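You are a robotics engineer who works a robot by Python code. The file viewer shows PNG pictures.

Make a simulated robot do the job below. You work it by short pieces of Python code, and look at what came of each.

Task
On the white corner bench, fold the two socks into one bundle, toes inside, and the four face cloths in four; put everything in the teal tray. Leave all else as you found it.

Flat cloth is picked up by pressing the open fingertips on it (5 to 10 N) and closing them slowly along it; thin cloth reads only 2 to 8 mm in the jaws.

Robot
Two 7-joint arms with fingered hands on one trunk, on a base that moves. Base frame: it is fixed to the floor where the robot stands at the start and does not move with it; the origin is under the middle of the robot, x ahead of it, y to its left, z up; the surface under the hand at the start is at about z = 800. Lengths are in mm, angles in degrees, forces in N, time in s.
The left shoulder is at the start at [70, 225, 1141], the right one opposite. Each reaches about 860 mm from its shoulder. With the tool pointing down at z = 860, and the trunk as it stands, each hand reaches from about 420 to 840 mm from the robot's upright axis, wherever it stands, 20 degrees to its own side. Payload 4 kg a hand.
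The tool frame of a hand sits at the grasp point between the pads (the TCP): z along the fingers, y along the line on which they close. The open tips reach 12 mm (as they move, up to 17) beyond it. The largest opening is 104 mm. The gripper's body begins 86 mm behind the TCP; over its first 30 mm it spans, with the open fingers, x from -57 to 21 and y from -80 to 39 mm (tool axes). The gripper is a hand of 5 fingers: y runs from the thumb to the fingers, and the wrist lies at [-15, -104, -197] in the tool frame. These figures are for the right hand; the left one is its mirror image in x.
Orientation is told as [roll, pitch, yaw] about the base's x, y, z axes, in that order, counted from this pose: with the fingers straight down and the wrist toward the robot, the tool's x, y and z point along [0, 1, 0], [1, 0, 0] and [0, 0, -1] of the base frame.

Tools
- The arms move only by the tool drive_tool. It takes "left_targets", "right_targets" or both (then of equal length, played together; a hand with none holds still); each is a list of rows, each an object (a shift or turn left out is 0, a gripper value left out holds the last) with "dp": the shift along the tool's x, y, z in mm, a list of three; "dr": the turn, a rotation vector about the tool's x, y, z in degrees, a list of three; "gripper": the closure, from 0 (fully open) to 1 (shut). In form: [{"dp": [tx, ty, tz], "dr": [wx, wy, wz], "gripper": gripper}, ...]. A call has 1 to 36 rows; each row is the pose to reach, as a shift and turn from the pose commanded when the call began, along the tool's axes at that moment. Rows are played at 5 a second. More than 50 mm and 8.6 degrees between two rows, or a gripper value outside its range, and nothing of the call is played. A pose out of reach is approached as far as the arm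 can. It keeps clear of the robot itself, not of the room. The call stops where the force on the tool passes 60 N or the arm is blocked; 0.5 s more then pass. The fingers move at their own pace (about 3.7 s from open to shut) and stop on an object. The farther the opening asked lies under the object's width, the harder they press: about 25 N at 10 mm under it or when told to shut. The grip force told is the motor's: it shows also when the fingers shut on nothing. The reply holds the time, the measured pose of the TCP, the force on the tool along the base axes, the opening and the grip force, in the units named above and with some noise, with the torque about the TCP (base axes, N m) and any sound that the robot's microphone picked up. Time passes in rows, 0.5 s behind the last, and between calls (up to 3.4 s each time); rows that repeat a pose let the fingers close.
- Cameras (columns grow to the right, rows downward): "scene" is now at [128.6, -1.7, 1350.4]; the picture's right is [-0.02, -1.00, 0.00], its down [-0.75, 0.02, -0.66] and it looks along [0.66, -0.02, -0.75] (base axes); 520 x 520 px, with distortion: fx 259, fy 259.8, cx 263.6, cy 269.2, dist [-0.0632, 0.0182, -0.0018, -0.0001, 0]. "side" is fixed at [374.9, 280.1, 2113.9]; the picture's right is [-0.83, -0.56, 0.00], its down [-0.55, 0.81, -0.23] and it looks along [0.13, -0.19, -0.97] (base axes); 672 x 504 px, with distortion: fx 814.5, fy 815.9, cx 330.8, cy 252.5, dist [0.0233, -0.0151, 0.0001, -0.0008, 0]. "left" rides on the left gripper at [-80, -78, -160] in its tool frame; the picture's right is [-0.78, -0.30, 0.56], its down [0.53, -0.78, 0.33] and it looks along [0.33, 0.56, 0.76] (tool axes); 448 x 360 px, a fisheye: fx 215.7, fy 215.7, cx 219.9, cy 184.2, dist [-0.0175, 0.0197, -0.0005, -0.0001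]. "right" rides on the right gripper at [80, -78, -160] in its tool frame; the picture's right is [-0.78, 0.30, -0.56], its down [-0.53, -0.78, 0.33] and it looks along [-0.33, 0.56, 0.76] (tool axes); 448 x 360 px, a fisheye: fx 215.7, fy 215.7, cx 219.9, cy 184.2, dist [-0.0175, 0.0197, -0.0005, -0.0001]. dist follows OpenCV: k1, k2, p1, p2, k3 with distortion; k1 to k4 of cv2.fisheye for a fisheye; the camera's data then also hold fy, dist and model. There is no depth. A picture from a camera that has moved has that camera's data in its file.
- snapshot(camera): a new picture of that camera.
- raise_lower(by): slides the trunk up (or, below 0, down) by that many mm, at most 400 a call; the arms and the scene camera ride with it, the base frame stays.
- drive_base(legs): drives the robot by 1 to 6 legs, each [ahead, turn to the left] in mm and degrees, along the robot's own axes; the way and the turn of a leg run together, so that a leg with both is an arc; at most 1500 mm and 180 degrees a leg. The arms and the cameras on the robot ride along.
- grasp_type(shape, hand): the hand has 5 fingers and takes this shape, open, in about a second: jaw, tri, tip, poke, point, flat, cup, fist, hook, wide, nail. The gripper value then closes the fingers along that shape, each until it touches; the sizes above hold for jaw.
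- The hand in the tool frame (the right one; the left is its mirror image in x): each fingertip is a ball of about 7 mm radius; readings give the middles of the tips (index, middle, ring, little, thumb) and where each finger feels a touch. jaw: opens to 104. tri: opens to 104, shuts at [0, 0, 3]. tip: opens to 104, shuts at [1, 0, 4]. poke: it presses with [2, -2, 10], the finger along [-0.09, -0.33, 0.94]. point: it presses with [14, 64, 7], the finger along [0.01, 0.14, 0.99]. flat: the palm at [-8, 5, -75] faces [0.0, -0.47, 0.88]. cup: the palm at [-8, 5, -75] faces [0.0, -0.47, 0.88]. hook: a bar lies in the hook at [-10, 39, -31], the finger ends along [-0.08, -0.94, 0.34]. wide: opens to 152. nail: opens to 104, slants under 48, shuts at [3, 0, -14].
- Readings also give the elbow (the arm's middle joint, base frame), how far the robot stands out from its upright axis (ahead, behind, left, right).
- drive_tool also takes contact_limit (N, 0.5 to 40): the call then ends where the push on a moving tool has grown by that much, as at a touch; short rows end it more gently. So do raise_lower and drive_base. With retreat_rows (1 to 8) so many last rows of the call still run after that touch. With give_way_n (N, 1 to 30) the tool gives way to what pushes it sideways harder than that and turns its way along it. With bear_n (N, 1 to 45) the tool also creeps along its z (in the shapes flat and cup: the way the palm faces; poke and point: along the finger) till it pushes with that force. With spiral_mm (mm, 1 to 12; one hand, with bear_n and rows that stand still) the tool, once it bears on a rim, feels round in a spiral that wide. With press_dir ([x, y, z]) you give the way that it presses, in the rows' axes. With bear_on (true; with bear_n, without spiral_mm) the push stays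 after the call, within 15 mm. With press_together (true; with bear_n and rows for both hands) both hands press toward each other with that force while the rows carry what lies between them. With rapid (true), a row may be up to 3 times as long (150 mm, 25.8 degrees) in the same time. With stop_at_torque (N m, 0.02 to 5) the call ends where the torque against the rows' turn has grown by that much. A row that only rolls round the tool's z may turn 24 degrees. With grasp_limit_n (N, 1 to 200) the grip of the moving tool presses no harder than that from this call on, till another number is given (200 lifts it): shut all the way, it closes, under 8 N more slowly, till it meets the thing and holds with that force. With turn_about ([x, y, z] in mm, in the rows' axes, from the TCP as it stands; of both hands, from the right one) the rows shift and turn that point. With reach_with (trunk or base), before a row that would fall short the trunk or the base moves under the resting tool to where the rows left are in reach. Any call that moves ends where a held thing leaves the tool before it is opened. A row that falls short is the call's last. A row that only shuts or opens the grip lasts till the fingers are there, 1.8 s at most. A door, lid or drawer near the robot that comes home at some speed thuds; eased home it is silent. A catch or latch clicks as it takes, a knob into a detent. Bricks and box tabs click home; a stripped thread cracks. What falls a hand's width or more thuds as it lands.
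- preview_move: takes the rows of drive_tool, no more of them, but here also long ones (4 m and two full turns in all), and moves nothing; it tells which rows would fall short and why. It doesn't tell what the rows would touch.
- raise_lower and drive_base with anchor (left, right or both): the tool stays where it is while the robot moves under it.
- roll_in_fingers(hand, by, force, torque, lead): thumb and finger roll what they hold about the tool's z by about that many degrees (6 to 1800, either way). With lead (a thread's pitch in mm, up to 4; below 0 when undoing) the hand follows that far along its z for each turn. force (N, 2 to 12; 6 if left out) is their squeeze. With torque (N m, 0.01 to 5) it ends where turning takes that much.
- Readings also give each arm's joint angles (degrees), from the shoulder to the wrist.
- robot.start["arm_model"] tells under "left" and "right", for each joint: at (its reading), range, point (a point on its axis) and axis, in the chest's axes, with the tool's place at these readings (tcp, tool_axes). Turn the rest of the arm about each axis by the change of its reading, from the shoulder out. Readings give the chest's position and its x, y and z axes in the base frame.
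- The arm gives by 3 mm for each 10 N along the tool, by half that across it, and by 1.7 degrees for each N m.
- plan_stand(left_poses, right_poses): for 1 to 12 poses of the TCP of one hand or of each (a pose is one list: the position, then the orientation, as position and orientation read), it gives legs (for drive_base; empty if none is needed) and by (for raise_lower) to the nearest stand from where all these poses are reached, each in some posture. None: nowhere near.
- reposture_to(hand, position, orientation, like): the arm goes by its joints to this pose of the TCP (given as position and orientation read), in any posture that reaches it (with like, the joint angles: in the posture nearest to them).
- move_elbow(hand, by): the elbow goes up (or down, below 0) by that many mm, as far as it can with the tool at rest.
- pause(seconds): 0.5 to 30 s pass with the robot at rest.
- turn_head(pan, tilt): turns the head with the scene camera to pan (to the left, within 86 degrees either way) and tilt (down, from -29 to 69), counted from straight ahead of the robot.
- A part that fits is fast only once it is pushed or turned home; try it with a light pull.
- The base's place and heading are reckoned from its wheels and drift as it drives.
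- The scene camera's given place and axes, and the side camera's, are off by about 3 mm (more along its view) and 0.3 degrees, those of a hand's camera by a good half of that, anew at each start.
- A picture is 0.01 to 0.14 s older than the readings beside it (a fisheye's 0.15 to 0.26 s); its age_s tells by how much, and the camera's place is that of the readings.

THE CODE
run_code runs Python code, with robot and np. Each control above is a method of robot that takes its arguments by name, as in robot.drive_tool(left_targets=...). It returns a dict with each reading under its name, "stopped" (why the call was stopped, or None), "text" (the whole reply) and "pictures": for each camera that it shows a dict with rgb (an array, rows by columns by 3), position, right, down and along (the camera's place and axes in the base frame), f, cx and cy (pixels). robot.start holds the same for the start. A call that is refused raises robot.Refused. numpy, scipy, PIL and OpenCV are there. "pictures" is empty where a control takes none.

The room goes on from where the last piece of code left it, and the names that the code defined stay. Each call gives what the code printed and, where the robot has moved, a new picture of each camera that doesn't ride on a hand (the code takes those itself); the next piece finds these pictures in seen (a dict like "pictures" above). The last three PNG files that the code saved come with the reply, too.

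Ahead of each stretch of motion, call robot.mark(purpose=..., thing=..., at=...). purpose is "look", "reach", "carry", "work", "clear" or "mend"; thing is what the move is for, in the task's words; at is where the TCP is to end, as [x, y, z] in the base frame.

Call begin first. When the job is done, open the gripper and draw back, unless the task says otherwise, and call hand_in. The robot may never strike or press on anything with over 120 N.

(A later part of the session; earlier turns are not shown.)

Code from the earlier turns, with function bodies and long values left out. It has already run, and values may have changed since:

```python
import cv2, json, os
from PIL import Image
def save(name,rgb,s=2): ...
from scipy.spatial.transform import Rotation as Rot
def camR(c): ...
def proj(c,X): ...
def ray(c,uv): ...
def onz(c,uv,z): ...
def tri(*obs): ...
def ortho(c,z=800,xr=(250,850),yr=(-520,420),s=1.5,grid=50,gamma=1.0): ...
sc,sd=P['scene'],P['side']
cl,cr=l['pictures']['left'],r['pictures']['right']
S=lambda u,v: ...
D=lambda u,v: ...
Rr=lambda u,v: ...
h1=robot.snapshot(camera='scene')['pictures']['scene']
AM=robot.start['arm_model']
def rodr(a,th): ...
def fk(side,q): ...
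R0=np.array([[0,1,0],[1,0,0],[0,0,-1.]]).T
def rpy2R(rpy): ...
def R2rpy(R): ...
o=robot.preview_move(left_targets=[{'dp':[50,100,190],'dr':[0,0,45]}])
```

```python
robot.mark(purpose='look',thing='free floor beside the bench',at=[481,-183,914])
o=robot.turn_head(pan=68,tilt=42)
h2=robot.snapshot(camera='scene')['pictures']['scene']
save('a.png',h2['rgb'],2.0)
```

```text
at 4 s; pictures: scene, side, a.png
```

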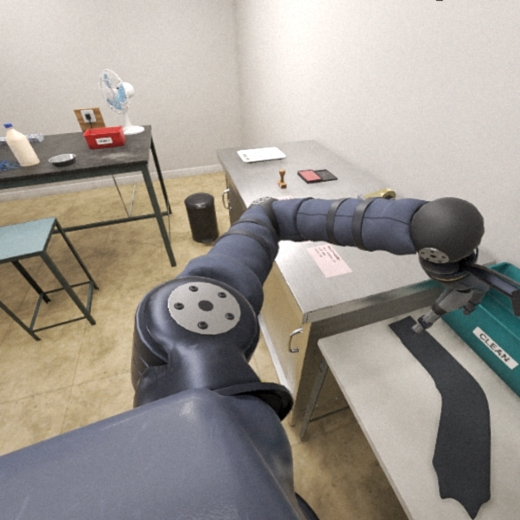

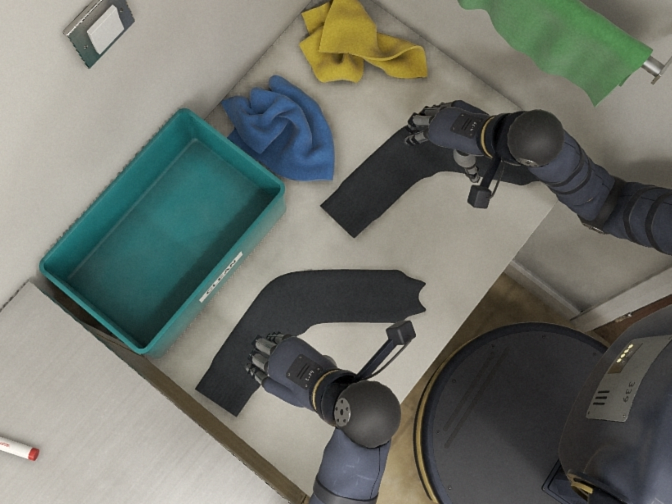

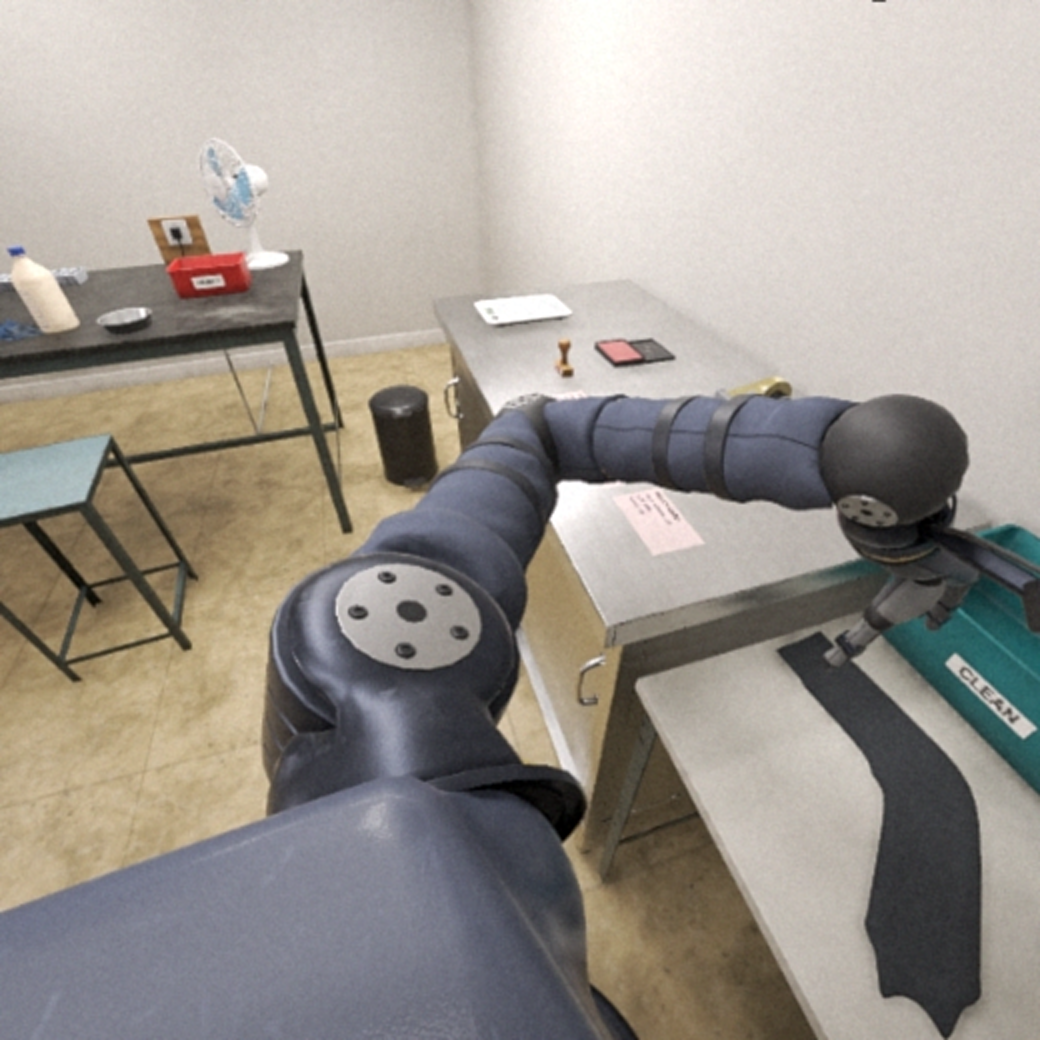

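```python
print('counter corner top',tri((sc,S(127,874)),(h2,D(607,628))))
print('counter corner low',tri((sc,S(152,903)),(h2,D(612,646))))
print('bench corner',tri((sc,S(238,882)),(h2,D(636,680))))
print('stool legs',onz(h2,D(186,648),0).round(),onz(h2,D(75,679),0).round(),'table leg',onz(h2,D(347,531),0).round())
print('handle',tri((sc,S(188,915)),(h2,D(581,670))))
A_ROOM=np.radians(-4.7)
RM=np.array([[np.cos(A_ROOM),-np.sin(A_ROOM),0],[np.sin(A_ROOM),np.cos(A_ROOM),0],[0,0,1]])
def room(p): return np.asarray(p,float)@RM     # base -> room (u,v,z)
def base(p): return np.asarray(p,float)@RM.T
def Rz(a): return Rot.from_euler('z',a,degrees=True).as_matrix()
def jac(side,q):
    p,R,pts,axs=fk(side,q)
    J=np.zeros((6,7))
    for i in range(7): J[:3,i]=np.cross(axs[i],p-pts[i]); J[3:,i]=axs[i]
    return p,R,pts,J
def ik_step(side,q,pt,Rt,iters=30):
    q=np.array(q,float); rg=np.array(AM[side]['range'])
    for _ in range(iters):
        p,R,pts,J=jac(side,q)
        e=np.r_[(pt-p)/1000,Rot.from_matrix(Rt@R.T).as_rotvec()]
        if np.linalg.norm(e[:3])<2e-4 and np.linalg.norm(e[3:])<1e-3: break
        J=J.copy();J[:3]/=1000
        free=np.ones(7,bool)
        for k in range(3):
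            Jf=J*free; dq=Jf.T@np.linalg.solve(Jf@Jf.T+1e-4*np.eye(6),e)
            n=np.abs(dq).max()
            if n>0.2: dq*=0.2/n
            qn=q+np.degrees(dq); bad=((qn<rg[:,0])&(dq<0)|(qn>rg[:,1])&(dq>0))&free
            atl=bad&((q<=rg[:,0]+1e-6)|(q>=rg[:,1]-1e-6))
            if not atl.any(): break
            free&=~atl
        q=np.clip(qn,rg[:,0],rg[:,1])
    p,R,pts,J=jac(side,q)
    return q,np.linalg.norm(pt-p),np.degrees(np.linalg.norm(Rot.from_matrix(Rt@R.T).as_rotvec()))
# bounding spheres of the hand (right hand, tool frame)
HS=[([0,-25,-10],12),([6,25,-5],10),([-28,25,-8],10),([-45,30,-30],12),([-15,25,-60],22),([-42,20,-70],18),([5,20,-70],20),([0,-40,-55],18),([0,-40,-90],25),([-15,-15,-105],38),([-15,-50,-130],42),([-15,-104,-197],48),([85,-85,-170],26),([45,-85,-170],14)]
def hand_pts(side,p,R):
    m=np.array([1 if side=='right' else -1,1,1])
    return np.array([p+R@(np.array(c)*m) for c,r in HS]),np.array([r for c,r in HS],float)
def boxd(X,lo,hi):
    d=np.maximum(np.maximum(np.array(lo)-X,X-np.array(hi)),0); return np.linalg.norm(d,axis=-1)
OBST={'wallR':([-2000,-2000,0],[2000,-338,3000]),'wallB':([862,-2000,0],[2000,2000,3000]),'counter':([275,383,0],[900,2000,897]),
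      'rail':([315,-262,1240],[862,-236,1268]),'brk':([312,-340,1238],[324,-236,1275]),'green':([340,-275,1135],[600,-232,1268]),'pink':([605,-275,1130],[860,-236,1268]),
      'trayF':([652,48,800],[660,378,915]),'trayR':([652,48,800],[862,56,915]),'trayL':([652,370,800],[862,378,915]),'trayB':([854,48,800],[862,378,915])}
def clear(side,q,cp,cR,skip=()):
    p,R,pts,axs=fk(side,q); W=lambda x:cp+x@cR.T
    sh,el,wr=W(pts[1]),W(pts[3]),W(pts[5])
    X=[sh+(el-sh)*t for t in np.linspace(0,1,6)]+[el+(wr-el)*t for t in np.linspace(.2,.9,5)]
    r=[70,62,55,55,55,58]+[52,50,48,45,45]
    h,hr=hand_pts(side,W(p),cR@R)
    X=room(np.vstack([X,h])); r=np.r_[r,hr]
    out={k:float((boxd(X,*b)-r).min()) for k,b in OBST.items() if k not in skip}
    out['bench']=float((boxd(X[:11],[310,-338,770],[862,380,800])-r[:11]).min())
    k=min(out,key=out.get); return k,round(out[k]),el.round()
def simpath(side,q,cp,cR,poses,skip=(),verbose=True):
    from scipy.spatial.transform import Slerp
    p,R,_,_=fk(side,q); p=cp+cR@p; R=cR@R
    for (pt,Rt) in poses:
        pt=np.array(pt,float); rv=Rot.from_matrix(Rt@R.T).as_rotvec()
        n=int(max(np.linalg.norm(pt-p)/20,np.degrees(np.linalg.norm(rv))/5,1))+1; worst=('',999,None)
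        for i in range(1,n+1):
            pi=p+(pt-p)*i/n; Ri=Rot.from_rotvec(rv*i/n).as_matrix()@R
            q,e,er=ik_step(side,q,cR.T@(pi-cp),cR.T@Ri)
            c=clear(side,q,cp,cR,skip)
            if c[1]<worst[1]: worst=c
        if verbose: print(side,pt.round(),R2rpy(Rt).round(),'err',round(e),round(er),'q',q.round().astype(int).tolist(),'elb',c[2],'worst',worst[:2])
        p,R=pt,Rt
    return q
qL=AM['left']['at'];qR=AM['right']['at']
for (u,v,h,dz) in [(-20,170,-15,130),(-20,130,-5,130),(0,200,-20,130)]:
    print('---',u,v,h,dz)
    cp=base([u,v,1141+dz]);cR=Rz(h-4.7)
    simpath('right',qR,cp,cR,[([375,-285,900],rpy2R([0,0,-20])),([375,-285,808],rpy2R([0,0,-20])),([420,10,808],rpy2R([0,0,-8])),([480,-150,808],rpy2R([0,0,30])),([600,-320,808],rpy2R([0,0,-30])),([630,-85,808],rpy2R([0,0,0]))])
    simpath('left',qL,cp,cR,[([565,-75,900],rpy2R([0,0,-12])),([565,-75,808],rpy2R([0,0,-12])),([565,275,808],rpy2R([0,0,0])),([480,100,808],rpy2R([0,0,-45])),([630,-85,808],rpy2R([0,0,-45])),([700,150,1000],rpy2R([0,0,-10])),([760,150,815],rpy2R([0,0,-10]))])
```

```text
counter corner top (array([319.4, 406.7, 861.6]), [1.5, 1.2])
counter corner low (array([293.3, 359.8, 887.9]), [2.2, 1.8])
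bench corner (array([352.9, 373.5, 769.2]), [0.7, 0.6])
stool legs [-584. 1398.    0.] [-909. 1395.    0.] table leg [ -12. 1789.    0.]
handle (array([354.5, 499.3, 632.2]), [4.0, 3.2])
--- -20 170 -15 130
right [ 375. -285.  900.] [  0.   0. -20.] err 0 0 q [7, 21, 2, 112, 19, -81, 6] elb [  -1. -193.  967.] worst ('green', 3)
right [ 375. -285.  808.] [  0.   0. -20.] err 0 0 q [2, 18, 0, 101, 16, -65, 4] elb [ -21. -170.  958.] worst ('wallR', 21)
right [420.  10. 808.] [ 0.  0. -8.] err 0 0 q [-1, -7, -27, 103, -15, -69, 15] elb [ 12. -25. 944.] worst ('wallR', 41)
right [ 480. -150.  808.] [ 0.  0. 30.] err 0 0 q [23, 17, -21, 81, 44, -66, -36] elb [  88. -195.  986.] worst ('green', 91)
right [ 600. -320.  808.] [  0.   0. -30.] err 0 0 q [48, 6, -10, 36, 2, -47, 16] elb [ 214. -180. 1064.] worst ('wallR', 3)
right [630. -85. 808.] [0. 0. 0.] err 0 0 q [41, -7, -21, 46, 8, -50, 0] elb [ 217.  -97. 1039.] worst ('wallR', 23)
left [565. -75. 900.] [  0.   0. -12.] err 0 0 q [60, 4, -77, 71, 23, -78, 75] elb [ 410.  267. 1111.] worst ('trayF', 49)
left [565. -75. 808.] [  0.   0. -12.] err 0 0 q [54, 0, -80, 57, 18, -66, 77] elb [ 383.  251. 1081.] worst ('trayF', 47)
left [565. 275. 808.] [0. 0. 0.] err 0 0 q [41, 55, -77, 104, 16, -63, 88] elb [ 353.  558. 1121.] worst ('counter', 1)
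left [480. 100. 808.] [  0.   0. -45.] err 0 0 q [49, 41, -88, 104, 21, -51, 59] elb [ 391.  479. 1099.] worst ('counter', 21)
left [630. -85. 808.] [  0.   0. -45.] err 0 0 q [62, -1, -87, 36, 55, -35, 24] elb [ 403.  238. 1119.] worst ('trayF', 7)
left [ 700.  150. 1000.] [  0.   0. -10.] err 0 0 q [75, 39, -81, 84, 47, -68, 60] elb [ 446.  453. 1207.] worst ('trayR', -12)
left [760. 150. 815.] [  0.   0. -10.] err 0 0 q [63, 22, -84, 43, 46, -40, 50] elb [ 434.  362. 1129.] worst ('trayF', 5)
--- -20 130 -5 130
right [ 375. -285.  900.] [  0.   0. -20.] err 0 0 q [-5, 21, 11, 122, 17, -83, 11] elb [  -6. -221.  964.] worst ('green', -4)
right [ 375. -285.  808.] [  0.   0. -20.] err 0 0 q [-10, 17, 8, 110, 13, -66, 9] elb [ -28. -196.  958.] worst ('wallR', 21)
right [420.  10. 808.] [ 0.  0. -8.] err 0 0 q [-6, -8, -23, 107, -22, -69, 18] elb [ 15. -46. 945.] worst ('wallR', 41)
right [ 480. -150.  808.] [ 0.  0. 30.] err 0 0 q [13, 21, -14, 92, 40, -66, -28] elb [  88. -231.  974.] worst ('wallR', 57)
right [ 600. -320.  808.] [  0.   0. -30.] err 0 0 q [33, 11, -1, 59, -1, -57, 18] elb [ 203. -198. 1012.] worst ('wallR', 3)
right [630. -85. 808.] [0. 0. 0.] err 0 0 q [33, -2, -15, 62, 4, -57, 5] elb [ 216. -121. 1004.] worst ('wallR', 23)
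left [565. -75. 900.] [  0.   0. -12.] err 0 0 q [61, -3, -79, 67, 24, -74, 70] elb [ 376.  258. 1114.] worst ('trayF', 49)
left [565. -75. 808.] [  0.   0. -12.] err 0 0 q [55, -7, -83, 52, 19, -61, 72] elb [ 350.  239. 1084.] worst ('trayF', 47)
left [565. 275. 808.] [0. 0. 0.] err 0 0 q [46, 48, -79, 97, 20, -59, 78] elb [ 308.  539. 1110.] worst ('counter', 1)
left [480. 100. 808.] [  0.   0. -45.] err 0 0 q [53, 35, -91, 100, 27, -46, 50] elb [ 349.  472. 1101.] worst ('counter', 21)
left [630. -85. 808.] [  0.   0. -45.] err 0 0 q [62, -15, -86, 18, 69, -31, 1] elb [ 354.  190. 1126.] worst ('trayF', 7)
left [ 700.  150. 1000.] [  0.   0. -10.] err 0 0 q [80, 29, -87, 75, 52, -62, 55] elb [ 412.  429. 1221.] worst ('trayR', -12)
left [760. 150. 815.] [  0.   0. -10.] err 0 0 q [65, 3, -85, 17, 62, -33, 27] elb [ 394.  287. 1134.] worst ('trayF', 5)
--- 0 200 -20 130
right [ 375. -285.  900.] [  0.   0. -20.] err 0 0 q [10, 21, 0, 109, 22, -80, 2] elb [   4. -171.  971.] worst ('green', 4)
right [ 375. -285.  808.] [  0.   0. -20.] err 0 0 q [5, 18, -1, 97, 19, -65, -1] elb [ -13. -148.  960.] worst ('wallR', 21)
right [420.  10. 808.] [ 0.  0. -8.] err 0 0 q [-2, -5, -28, 104, -12, -69, 10] elb [ 10.  -2. 943.] worst ('wallR', 41)
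right [ 480. -150.  808.] [ 0.  0. 30.] err 0 0 q [25, 15, -22, 78, 46, -67, -40] elb [  90. -171.  989.] worst ('green', 91)
right [ 600. -320.  808.] [  0.   0. -30.] err 0 0 q [52, 4, -13, 28, 6, -43, 12] elb [ 225. -164. 1083.] worst ('wallR', 3)
right [630. -85. 808.] [0. 0. 0.] err 0 0 q [42, -8, -22, 46, 11, -50, -4] elb [ 217.  -81. 1040.] worst ('wallR', 23)
left [565. -75. 900.] [  0.   0. -12.] err 0 0 q [59, 6, -77, 74, 22, -82, 79] elb [ 442.  271. 1107.] worst ('trayF', 49)
left [565. -75. 808.] [  0.   0. -12.] err 0 0 q [53, 3, -80, 61, 17, -70, 82] elb [ 415.  259. 1077.] worst ('trayF', 47)
left [565. 275. 808.] [0. 0. 0.] err 0 0 q [39, 58, -78, 110, 13, -68, 95] elb [ 398.  569. 1126.] worst ('counter', 1)
left [480. 100. 808.] [  0.   0. -45.] err 0 0 q [47, 42, -88, 108, 16, -55, 66] elb [ 433.  481. 1095.] worst ('counter', 21)
left [630. -85. 808.] [  0.   0. -45.] err 0 0 q [61, 5, -87, 46, 46, -38, 37] elb [ 442.  263. 1114.] worst ('trayF', 7)
left [ 700.  150. 1000.] [  0.   0. -10.] err 0 0 q [72, 44, -78, 92, 44, -74, 66] elb [ 482.  470. 1199.] worst ('trayR', -12)
left [760. 150. 815.] [  0.   0. -10.] err 0 0 q [60, 30, -82, 56, 38, -46, 62] elb [ 469.  401. 1125.] worst ('trayF', 5)
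at 4 s; pictures: none, as the robot has not moved
```

```python
ST={}
def upd(o):
    for k,v in o.items():
        if k not in('pictures',): ST[k]=v
    return o
def brief(o,sides=('left','right')):
    print('t',o.get('clock'),'stopped:',o['stopped'])
    for s in sides:
        if s+'_position' in o:
            print(' ',s,o[s+'_position'],o[s+'_orientation'],'F',o[s+'_ft_force'],'w',o[s+'_grip_width'],'gf',o[s+'_finger_force'],'q',np.round(o[s+'_joint angles']).astype(int).tolist(),'elb',o[s+'_elbow'])
    known=('clock','trunk travel','robot x','stands out','chest','head pan')
    for ln in o['text'].split('\n'):
        if ln.startswith(known): continue
        if any(ln.startswith(s+'_'+k) for s in('left','right') for k in('position','orientation','ft_force','torque','grip_width','finger_force','shape','fingertips','joint','elbow')): continue
        print('  *',ln)
robot.mark(purpose='reach',thing='socks',at=[395,-181,1044])
o=upd(robot.drive_base(legs=[[0,28]])); brief(o)
if not o['stopped']:
    o=upd(robot.raise_lower(by=130)); brief(o)
if not o['stopped']:
    o=upd(robot.drive_base(legs=[[0,52],[189,0],[0,-104.5]])); brief(o)
    o=upd(robot.turn_head(pan=8,tilt=56))
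print(o['text'])
```

```text
t 8.5 stopped: stopped in leg 1: the robot was blocked (the scanner: something stands in an arm's way); the commanded pose is now the measured one
  left [401.0, 320.1, 1000.2] [0.1, 0.1, 14.5] F [0.0, -0.1, 0.0] w 103.6 gf 0.1 q [69, 57, -53, 132, 59, -97, 63] elb [125.0, 540.0, 1082.0]
  right [511.8, -57.8, 914.5] [0.0, 0.0, 14.3] F [0.0, 0.0, 0.0] w 103.6 gf 0.0 q [25, 12, -12, 130, 9, -115, 18] elb [289.0, -222.0, 856.0]
  * stops so far: 1
  * stopped in leg 1: the robot was blocked (the scanner: something stands in an arm's way); the commanded pose is now the measured one
clock: 8.5
left_position: [401.0, 320.1, 1000.2]
left_orientation: [0.1, 0.1, 14.5]
left_ft_force: [0.0, -0.1, 0.0]
left_torque: [0.01, 0.0, 0.0]
left_grip_width: 103.6
left_finger_force: 0.1
left_shape: jaw
left_fingertips: [[-6.3, 58.8, 3.4], [11.4, 59.3, 4.0], [26.9, 59.9, -0.1], [42.7, 56.9, -19.0], [0.2, -59.4, 2.5]]
left_joint angles: [68.6, 56.7, -52.9, 131.7, 58.6, -97.2, 62.9]
left_elbow: [125.0, 540.0, 1082.0]
right_position: [511.8, -57.8, 914.5]
right_orientation: [0.0, 0.0, 14.3]
right_ft_force: [0.0, 0.0, 0.0]
right_torque: [0.01, -0.01, 0.0]
right_grip_width: 103.6
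right_finger_force: 0.0
right_shape: jaw
right_fingertips: [[5.9, 57.9, 3.0], [-10.6, 59.4, 3.7], [-28.1, 59.6, 0.4], [-43.2, 56.8, -19.4], [0.1, -58.7, 1.7]]
right_joint angles: [25.1, 11.5, -12.2, 129.5, 9.3, -115.0, 18.5]
right_elbow: [289.0, -222.0, 856.0]
trunk travel left (down, up): [-636.0, 304.0]
robot x, y, heading: [-1.6, -0.8, 14.3]
stands out: [560.0, 270.0, 570.0, 350.0]
chest position: [0.1, 0.1, 1141.1]
chest axes: [[0.9688, 0.2479, -0.0001], [-0.2479, 0.9688, -0.0001], [0.0001, 0.0001, 1.0]]
head pan, tilt: [68.1, 42.1]
stops so far: 1
stopped in leg 1: the robot was blocked (the scanner: something stands in an arm's way); the commanded pose is now the measured one
at 8 s; pictures: scene, side
```

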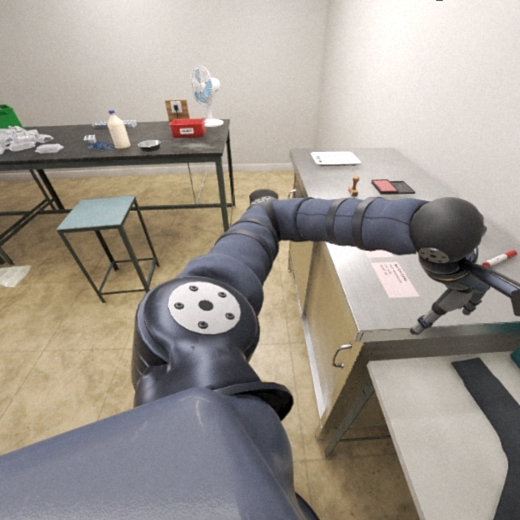

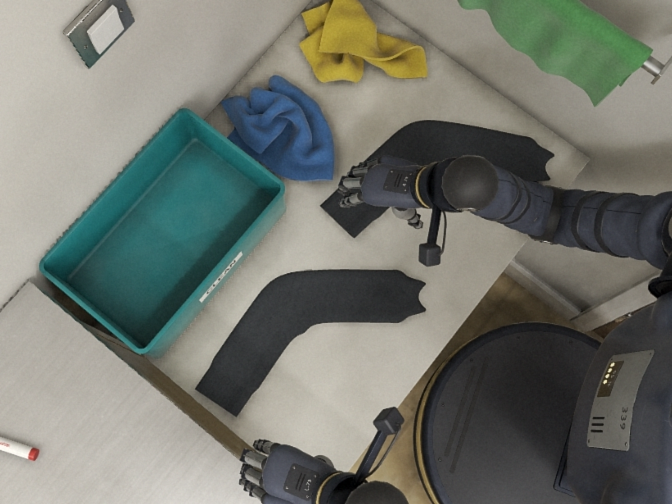

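```python
side0=seen['side']
robot.mark(purpose='reach',thing='socks',at=[395,-181,1044])
o=upd(robot.raise_lower(by=130)); brief(o)
if not o['stopped']:
    o=upd(robot.drive_base(legs=[[0,65.5],[191,0],[0,-104.5]])); brief(o)
    if not o['stopped']: o=upd(robot.turn_head(pan=8,tilt=56))
print(o['text'])
Image.fromarray(ortho(side0,z=803,gamma=0.7)).save('o1.png')
```

```text
t 10.6 stopped: None
  left [401.2, 320.0, 1129.7] [0.1, 0.1, 14.5] F [-1.1, 0.4, -1.2] w 103.6 gf 0.0 q [69, 57, -53, 132, 59, -97, 63] elb [125.0, 540.0, 1212.0]
  right [512.6, -57.6, 1043.6] [0.0, 0.1, 14.3] F [-0.2, -0.6, -0.6] w 103.6 gf 0.1 q [25, 12, -12, 129, 9, -115, 18] elb [289.0, -222.0, 986.0]
  * stops so far: 1
t 19.3 stopped: None
  left [551.2, 190.5, 1129.9] [0.1, 0.1, -24.0] F [-0.8, 0.6, -0.8] w 103.6 gf 0.0 q [69, 57, -53, 132, 58, -97, 63] elb [472.0, 534.0, 1212.0]
  right [402.5, -174.2, 1044.3] [0.1, 0.0, -24.1] F [-0.3, -2.4, -0.2] w 103.6 gf 0.0 q [25, 12, -12, 130, 9, -115, 18] elb [126.0, -164.0, 986.0]
  * stops so far: 1
clock: 21.0
left_position: [551.2, 191.3, 1129.9]
left_orientation: [0.1, 0.1, -23.9]
left_ft_force: [-0.8, 0.6, -1.0]
left_torque: [-0.1, -0.23, 0.17]
left_grip_width: 103.6
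left_finger_force: 0.0
left_shape: jaw
left_fingertips: [[-6.3, 58.8, 3.4], [11.4, 59.3, 4.0], [26.9, 59.9, -0.1], [42.7, 56.9, -19.0], [0.2, -59.4, 2.5]]
left_joint angles: [68.6, 56.7, -53.0, 131.7, 58.5, -97.1, 62.9]
left_elbow: [472.0, 535.0, 1212.0]
right_position: [402.8, -173.8, 1044.4]
right_orientation: [0.0, 0.0, -24.1]
right_ft_force: [-0.3, -2.3, -0.2]
right_torque: [0.16, -0.01, 0.12]
right_grip_width: 103.6
right_finger_force: 0.2
right_shape: jaw
right_fingertips: [[5.9, 57.9, 3.0], [-10.6, 59.4, 3.7], [-28.1, 59.6, 0.4], [-43.2, 56.8, -19.4], [0.1, -58.7, 1.7]]
right_joint angles: [25.0, 11.5, -12.2, 129.6, 9.3, -115.0, 18.5]
right_elbow: [126.0, -164.0, 986.0]
trunk travel left (down, up): [-766.0, 174.0]
robot x, y, heading: [36.8, 194.4, -24.2]
stands out: [560.0, 270.0, 570.0, 350.0]
chest position: [38.2, 189.7, 1271.4]
chest axes: [[0.9132, -0.4075, -0.0001], [0.4075, 0.9132, -0.0001], [0.0002, 0.0, 1.0]]
head pan, tilt: [7.9, 56.0]
stops so far: 1
at 21 s; pictures: scene, side, o1.png
```

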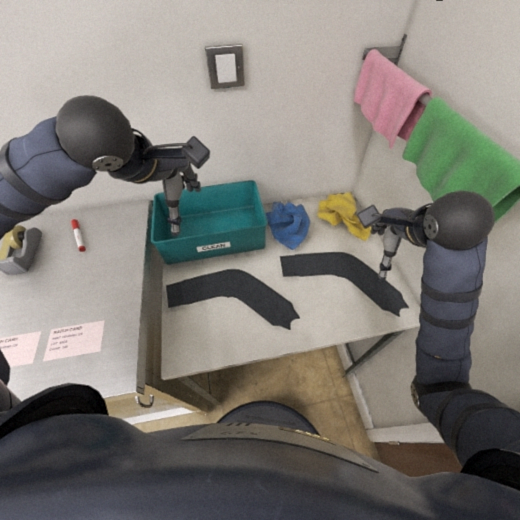

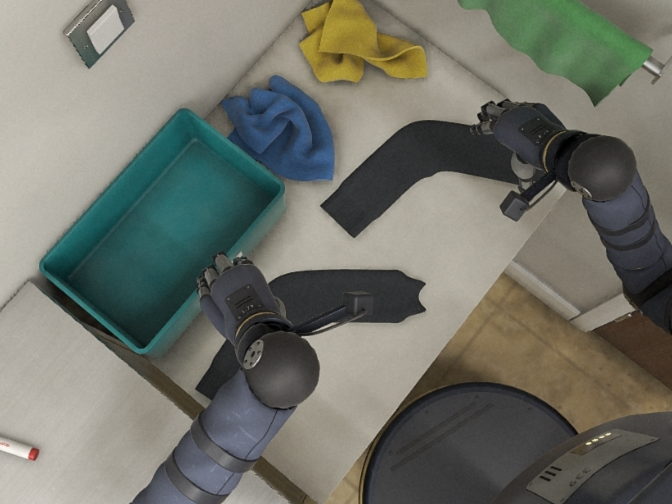

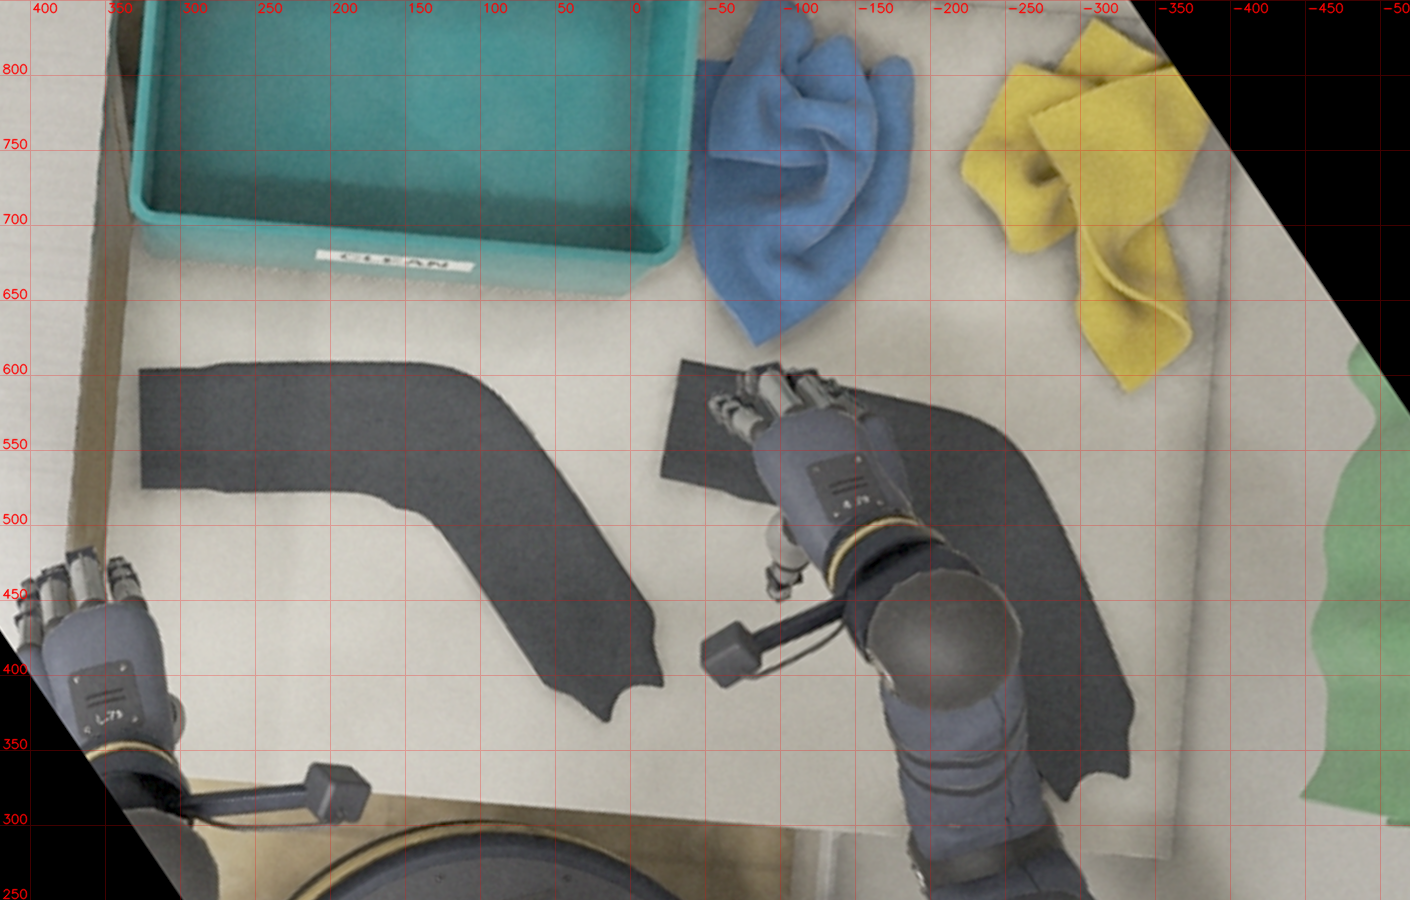

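```python
def snap(*names): 
    return [robot.snapshot(camera=n)['pictures'][n] for n in names]
c_sc,c_sd,c_l,c_r=snap('scene','side','left','right')
print(c_sd['position'],c_sd['along'])
ims=[ortho(c,z=802,xr=(250,700),yr=(-420,380),s=1.1,gamma=0.8) for c in (c_sc,c_sd,c_l,c_r)]
Image.fromarray(np.vstack([np.hstack(ims[:2]),np.hstack(ims[2:])])).save('o1.png')
save('hands.png',np.hstack([c_l['rgb'],c_r['rgb']]),2)
```

```text
[ 374.9  280.1 2113.9] [ 0.1297 -0.1912 -0.973 ]
at 21 s; pictures: o1.png, hands.png
```

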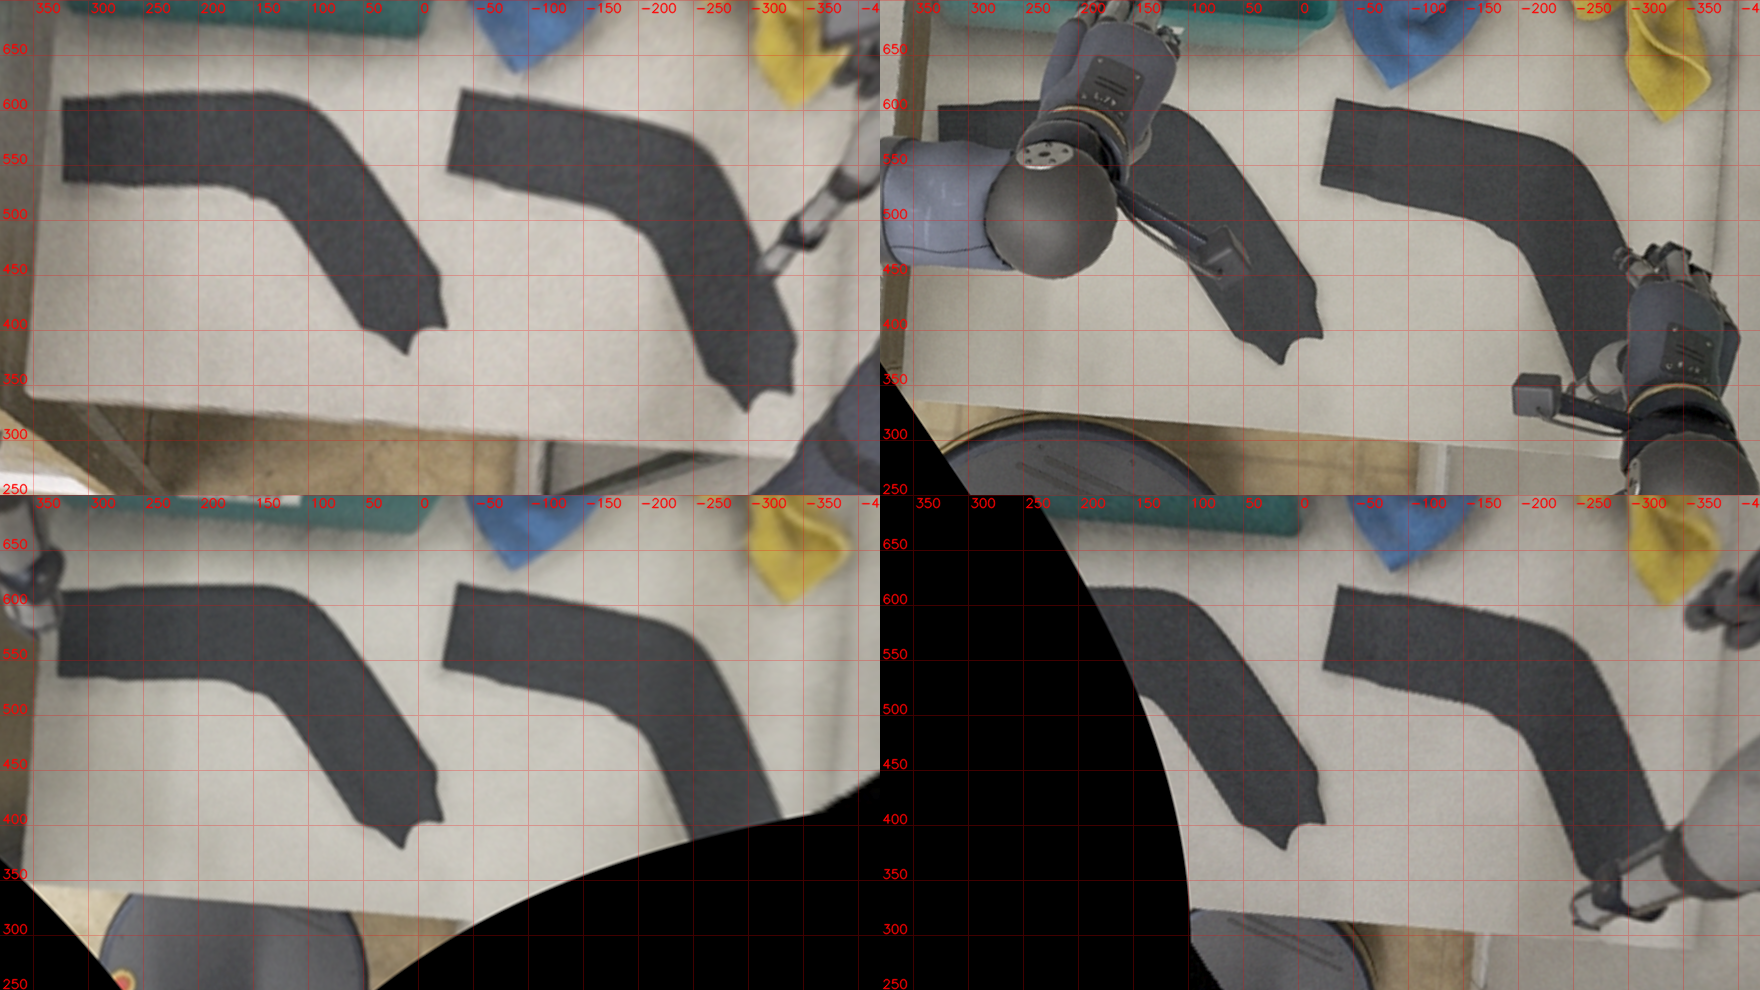

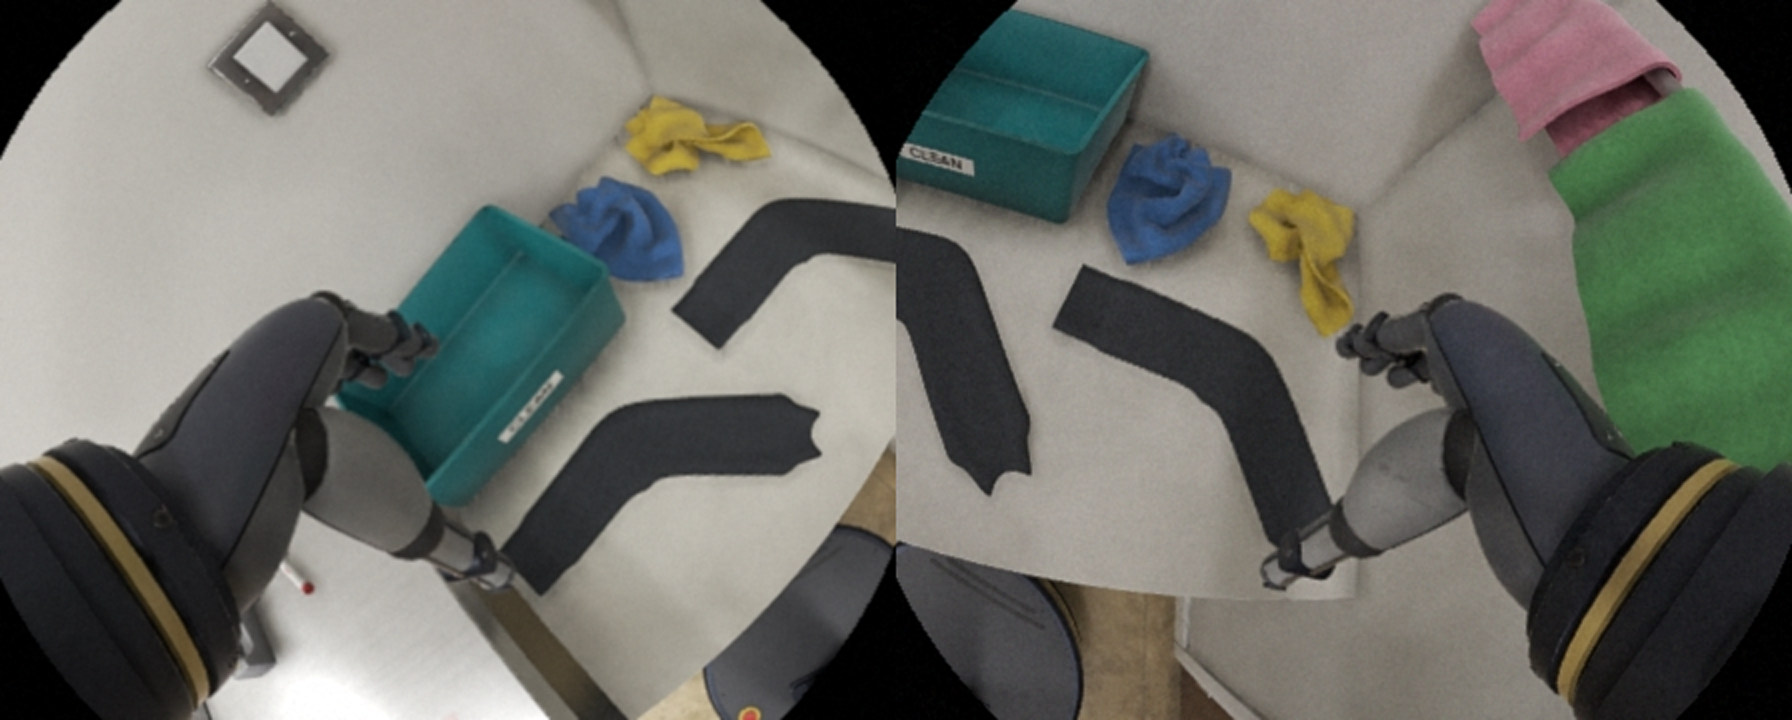

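```python
from scipy.interpolate import PchipInterpolator, CubicSpline
SIDE_OFF=np.array([9.5,-2,0])
def snap(*names):
    out=[]
    for n in names:
        c=dict(robot.snapshot(camera=n)['pictures'][n])
        if n=='side': c['position']=c['position']+SIDE_OFF
        out.append(c)
    return out
OBST={'wallR':([-2000,-2000,0],[2000,-339,3000]),'wallB':([868,-2000,0],[2000,2000,3000]),'counter':([272,396,0],[900,2000,897]),
      'rail':([320,-262,1240],[868,-236,1268]),'brk':([317,-340,1238],[329,-236,1275]),'green':([345,-275,1135],[605,-232,1268]),'pink':([610,-275,1130],[865,-236,1268]),
      'trayF':([658,46,800],[666,378,915]),'trayR':([658,46,800],[868,54,915]),'trayL':([658,370,800],[868,378,915]),'trayB':([858,46,800],[868,378,915])}
GR={'left':0.0,'right':0.0}
def cur(side): return np.array(ST[side+'_position'],float),rpy2R(ST[side+'_orientation'])
def chest(): return np.array(ST['chest position'],float),np.array(ST['chest axes'],float).T
def g_of(w): return float(np.clip(1-w/104.,0,1))
def asR(r):
    if np.isscalar(r): return rpy2R([0,0,r])
    r=np.asarray(r,float); return r if r.shape==(3,3) else rpy2R(r)
def plan(L=None,R=None,v=170,w=32,n=None,ease=True,start=None):
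    """waypoints (pos, rot or None, grip or None); lists of equal length. v mm/s, w deg/s mean speed"""
    W={s:x for s,x in(('left',L),('right',R)) if x}; m=len(next(iter(W.values())))
    data={};seg=np.zeros(m)
    for s,wp in W.items():
        assert len(wp)==m
        p0,Ra=cur(s) if not start else start[s]; ps=[p0];Rs=[Ra];gs=[GR[s]]
        for x in wp:
            x=tuple(x)+(None,)*(3-len(x))
            ps.append(ps[-1] if x[0] is None else np.array(x[0],float)); Rs.append(Rs[-1] if x[1] is None else asR(x[1])); gs.append(gs[-1] if x[2] is None else x[2])
        for i in range(m):
            seg[i]=max(seg[i],np.linalg.norm(ps[i+1]-ps[i])/v,np.degrees(Rot.from_matrix(Rs[i].T@Rs[i+1]).magnitude())/w,abs(gs[i+1]-gs[i])*3.0,0.05)
        data[s]=(np.array(ps),Rs,np.array(gs))
    T=np.r_[0,np.cumsum(seg)]
    from scipy.spatial.transform import RotationSpline,Slerp
    N=n or max(2,int(np.ceil(T[-1]*5+(1.5 if ease else 0))))
    while True:
        x=np.arange(1,N+1)/N
        if ease:
            a=min(0.3,3.0/N); xx=np.linspace(0,1,401); vel=np.minimum(1,np.minimum((xx+.15*a)/a,(1-xx+.15*a)/a)); cs=np.r_[0,np.cumsum((vel[1:]+vel[:-1])/2)]; x=np.interp(x,xx,cs/cs[-1])
        t=np.minimum(x*T[-1],T[-1]); out={};ok=True
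        for s,(ps,Rs,gs) in data.items():
            Pp=PchipInterpolator(T,ps)(t) if m>1 else ps[0]+np.outer(t/T[-1],ps[1]-ps[0])
            Rr_=Slerp(T,Rot.from_matrix(np.array(Rs)))(t).as_matrix(); G=np.interp(t,T,gs)
            out[s]=(Pp,Rr_,G)
            dP=np.linalg.norm(np.diff(np.vstack([ps[0],Pp]),axis=0),axis=1).max()
            Rall=[Rs[0]]+list(Rr_); dR=max(np.degrees(Rot.from_matrix(Rall[i].T@Rall[i+1]).magnitude()) for i in range(N))
            if dP>48 or dR>8.3: ok=False
        if ok: return out
        N+=1
def check(pl,skip=(),q0=None,pr=True):
    cp,cR=chest(); res={}; H={}
    for s,(Pp,Rs,G) in pl.items():
        q=np.array(ST[s+'_joint angles'] if q0 is None else q0[s],float); worst=('',999,None); em=0; H[s]=[]; j6=999
        for i,(p,R) in enumerate(zip(Pp,Rs)):
            q,e,er=ik_step(s,q,cR.T@(p-cp),cR.T@R); c=clear(s,q,cp,cR,skip); em=max(em,e,er); j6=min(j6,abs(q[5]))
            if c[1]<worst[1]: worst=(c[0],c[1],i)
            H[s].append(hand_pts(s,p,R))
        res[s]=q
        if pr: print(s,'rows',len(Pp),'maxerr',round(em,1),'q',q.round().astype(int).tolist(),'elb',c[2],'worst',worst,'min|j6|',round(j6))
    N=len(next(iter(H.values())))
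    for s in('left','right'):
        if s not in H: H[s]=[hand_pts(s,*cur(s))]*N
    d=[(np.linalg.norm(a[0][:,None]-b[0][None],axis=2)-a[1][:,None]-b[1][None]).min() for a,b in zip(H['left'],H['right'])]
    if pr: print('hands gap min',round(min(d)),'at',int(np.argmin(d)))
    return res
def rows_of(s,Pp,Rs,G,ref=None):
    p0,Ra=ref or cur(s)
    return [{'dp':[round(float(a),2) for a in Ra.T@(p-p0)],'dr':[round(float(a),3) for a in Rot.from_matrix(Ra.T@R).as_rotvec(degrees=True)],'gripper':round(float(np.clip(g,0,1)),4)} for p,R,g in zip(Pp,Rs,G)]
def run(pl,quiet=False,**kw):
    N=len(next(iter(pl.values()))[0]); k=int(np.ceil(N/36)); b=np.linspace(0,N,k+1).astype(int); ref={s:None for s in pl}
    for i in range(k):
        args={s+'_targets':rows_of(s,*[a[b[i]:b[i+1]] for a in pl[s]],ref=ref[s]) for s in pl}
        o=upd(robot.drive_tool(**args,**kw))
        for s in pl: GR[s]=float(pl[s][2][b[i+1]-1]); ref[s]=(pl[s][0][b[i+1]-1],pl[s][1][b[i+1]-1])
        if o['stopped']: break
    if not quiet: brief(o,list(pl))
    return o
def endof(pl): return {s:(pl[s][0][-1],pl[s][1][-1]) for s in pl}
gL=np.array([573,-74.]); gR=np.array([378,-300.])
pl=plan(L=[([560,60,990],-15,g_of(70)),([*gL,850],-10.5,g_of(48)),([*gL,830],)],R=[([385,-250,940],-48,g_of(70)),([*gR,850],-68,g_of(48)),([*gR,830],)])
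q=check(pl)
pl2=plan(L=[([580,-40,930],),([585,215,925],0),([574,281,822],1)],R=[([420,-270,930],),([555,-70,925],-35),([429,21,822],-56)],start=endof(pl)); check(pl2,q0=q)
```

```text
left rows 14 maxerr 0.2 q [54, 5, -80, 69, 17, -76, 84] elb [ 442.  265. 1078.] worst ('trayF', 40, 10) min|j6| 76
right rows 14 maxerr 0.1 q [6, 10, -4, 103, -17, -83, 48] elb [  39. -116.  950.] worst ('wallR', 12, 11) min|j6| 83
hands gap min 16 at 13
left rows 18 maxerr 0.2 q [35, 61, -74, 114, 13, -70, 95] elb [ 405.  577. 1130.] worst ('counter', 7, 17) min|j6| 70
right rows 18 maxerr 0.0 q [3, -10, -42, 97, -41, -93, 67] elb [ 69.   9. 951.] worst ('wallR', 14, 0) min|j6| 86
hands gap min -1 at 4
at 21 s; pictures: none, as the robot has not moved
```

```python
print(ST['clock'], GR)
gL=np.array([573,-74.]); gR=np.array([376,-299.])
pl=plan(L=[([560,60,990],-15,g_of(70)),([*gL,850],-10.5,g_of(48)),([*gL,830],)],R=[([385,-250,940],-36,g_of(70)),([*gR,850],-45,g_of(48)),([*gR,830],)])
q=check(pl)
robot.mark(purpose='reach',thing='right sock',at=[*gL,830])
o=run(pl)
print(o['left_fingertips'],o['right_fingertips'],o['chest position'])
c_l,c_r=snap('left','right')
save('hands.png',np.hstack([c_l['rgb'],c_r['rgb']]),2)
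```

```text
21.0 {'left': 0.0, 'right': 0.0}
left rows 14 maxerr 0.2 q [54, 5, -80, 69, 17, -76, 84] elb [ 442.  265. 1078.] worst ('trayF', 40, 10) min|j6| 76
right rows 14 maxerr 0.1 q [3, 15, -1, 106, -1, -74, 26] elb [   7. -135.  954.] worst ('wallR', 6, 11) min|j6| 74
hands gap min 53 at 13
t 24.3 stopped: None
  left [572.3, -74.4, 830.3] [0.1, 0.2, -10.7] F [0.0, 0.7, 0.5] w 46.2 gf 0.0 q [53, 5, -79, 69, 16, -76, 83] elb [440.0, 265.0, 1075.0]
  right [375.6, -298.8, 829.6] [0.1, 0.2, -44.8] F [0.0, -1.5, -0.1] w 48.5 gf 0.1 q [3, 16, -2, 106, 0, -74, 27] elb [4.0, -142.0, 955.0]
  * left joints allow a turn about the tool's z of: [120.0, -50.0]
  * right joints allow a turn about the tool's z of: [190.0, -210.0]
  * stops so far: 1
[[-5.0, 30.5, 4.0], [10.7, 30.8, 4.1], [27.6, 32.3, 0.8], [42.0, 33.5, -11.8], [-0.2, -31.6, 3.1]] [[6.0, 31.3, 4.2], [-11.2, 32.0, 3.5], [-27.3, 31.6, 0.0], [-43.6, 33.7, -11.6], [0.4, -32.0, 3.0]] [37.9, 189.4, 1270.7]
at 24 s; pictures: scene, side, hands.png
```

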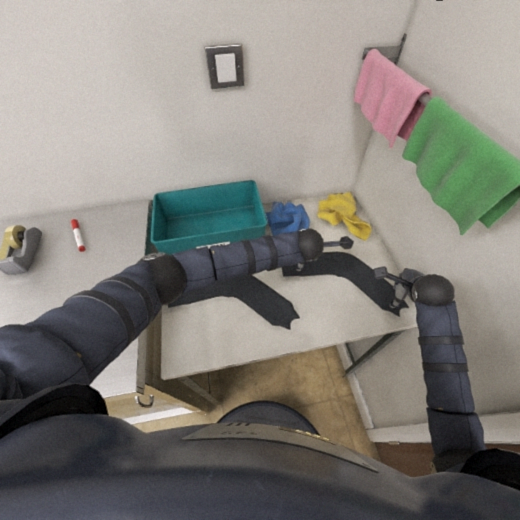

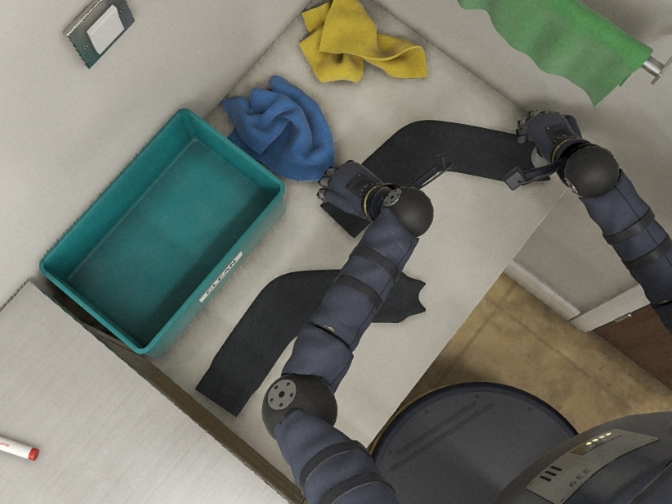

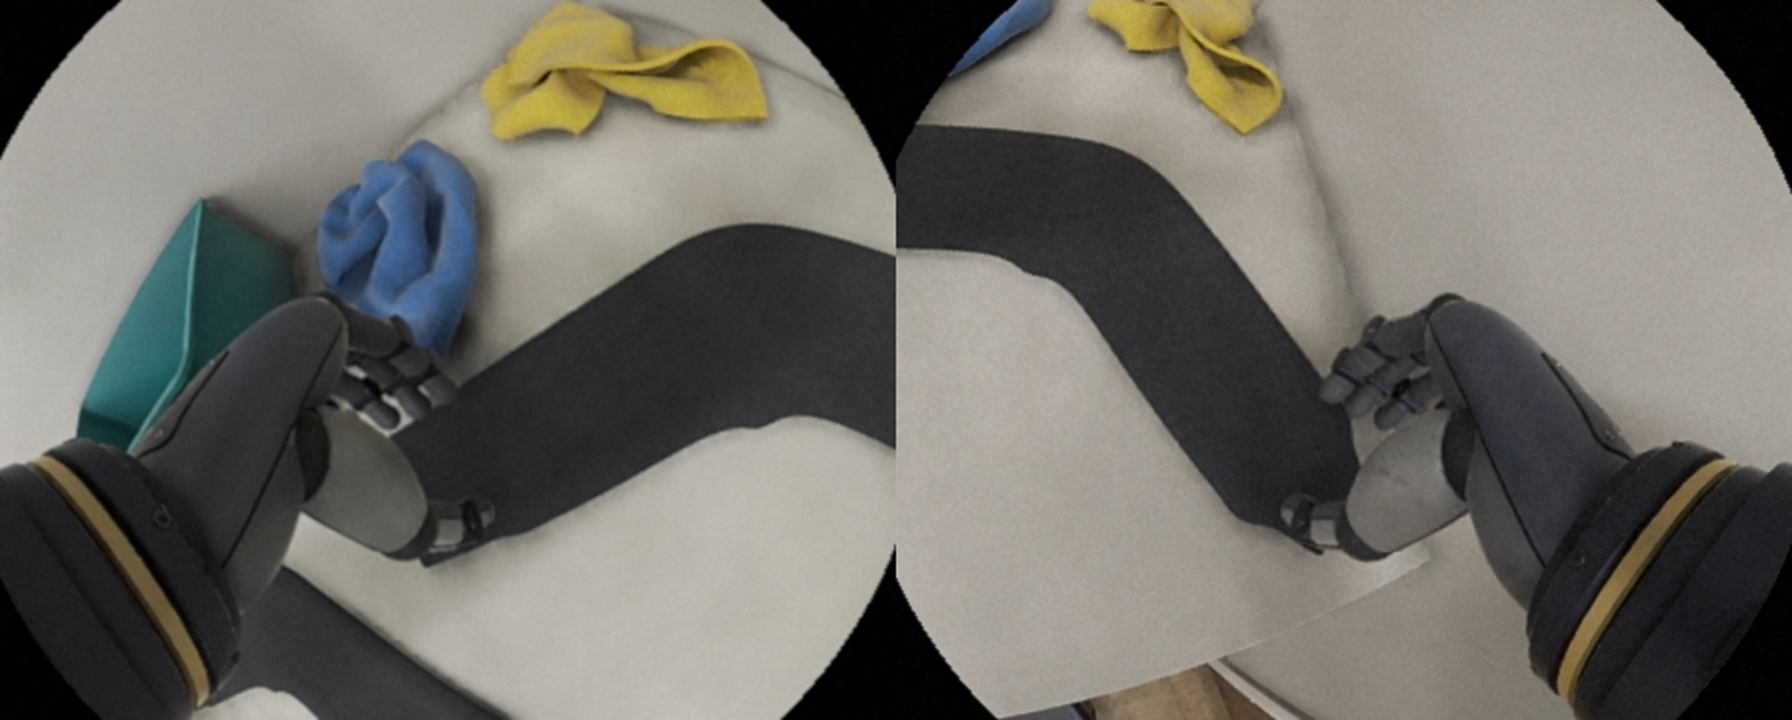

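```python
def tips(s,pose=None):
    p,R=pose or cur(s); return np.array([p+R@np.array(t) for t in ST[s+'_fingertips']])
def orth_at(c,ctr,z=802,half=110,s=3,pts=(),gamma=0.7,grid=20):
    xr=(ctr[0]-half,ctr[0]+half);yr=(ctr[1]-half,ctr[1]+half)
    im=ortho(c,z=z,xr=xr,yr=yr,s=s,grid=grid,gamma=gamma)
    for p in pts: cv2.circle(im,(int((yr[1]-p[1])*s),int((xr[1]-p[0])*s)),int(4*s),(255,255,0),1)
    return im[:int(2*half*s),:int(2*half*s)]
Image.fromarray(np.hstack([orth_at(c_l,(573,-74),pts=tips('left')),orth_at(c_r,(376,-299),pts=tips('right'))])).save('o1.png')
```

```text
at 24 s; pictures: o1.png
```

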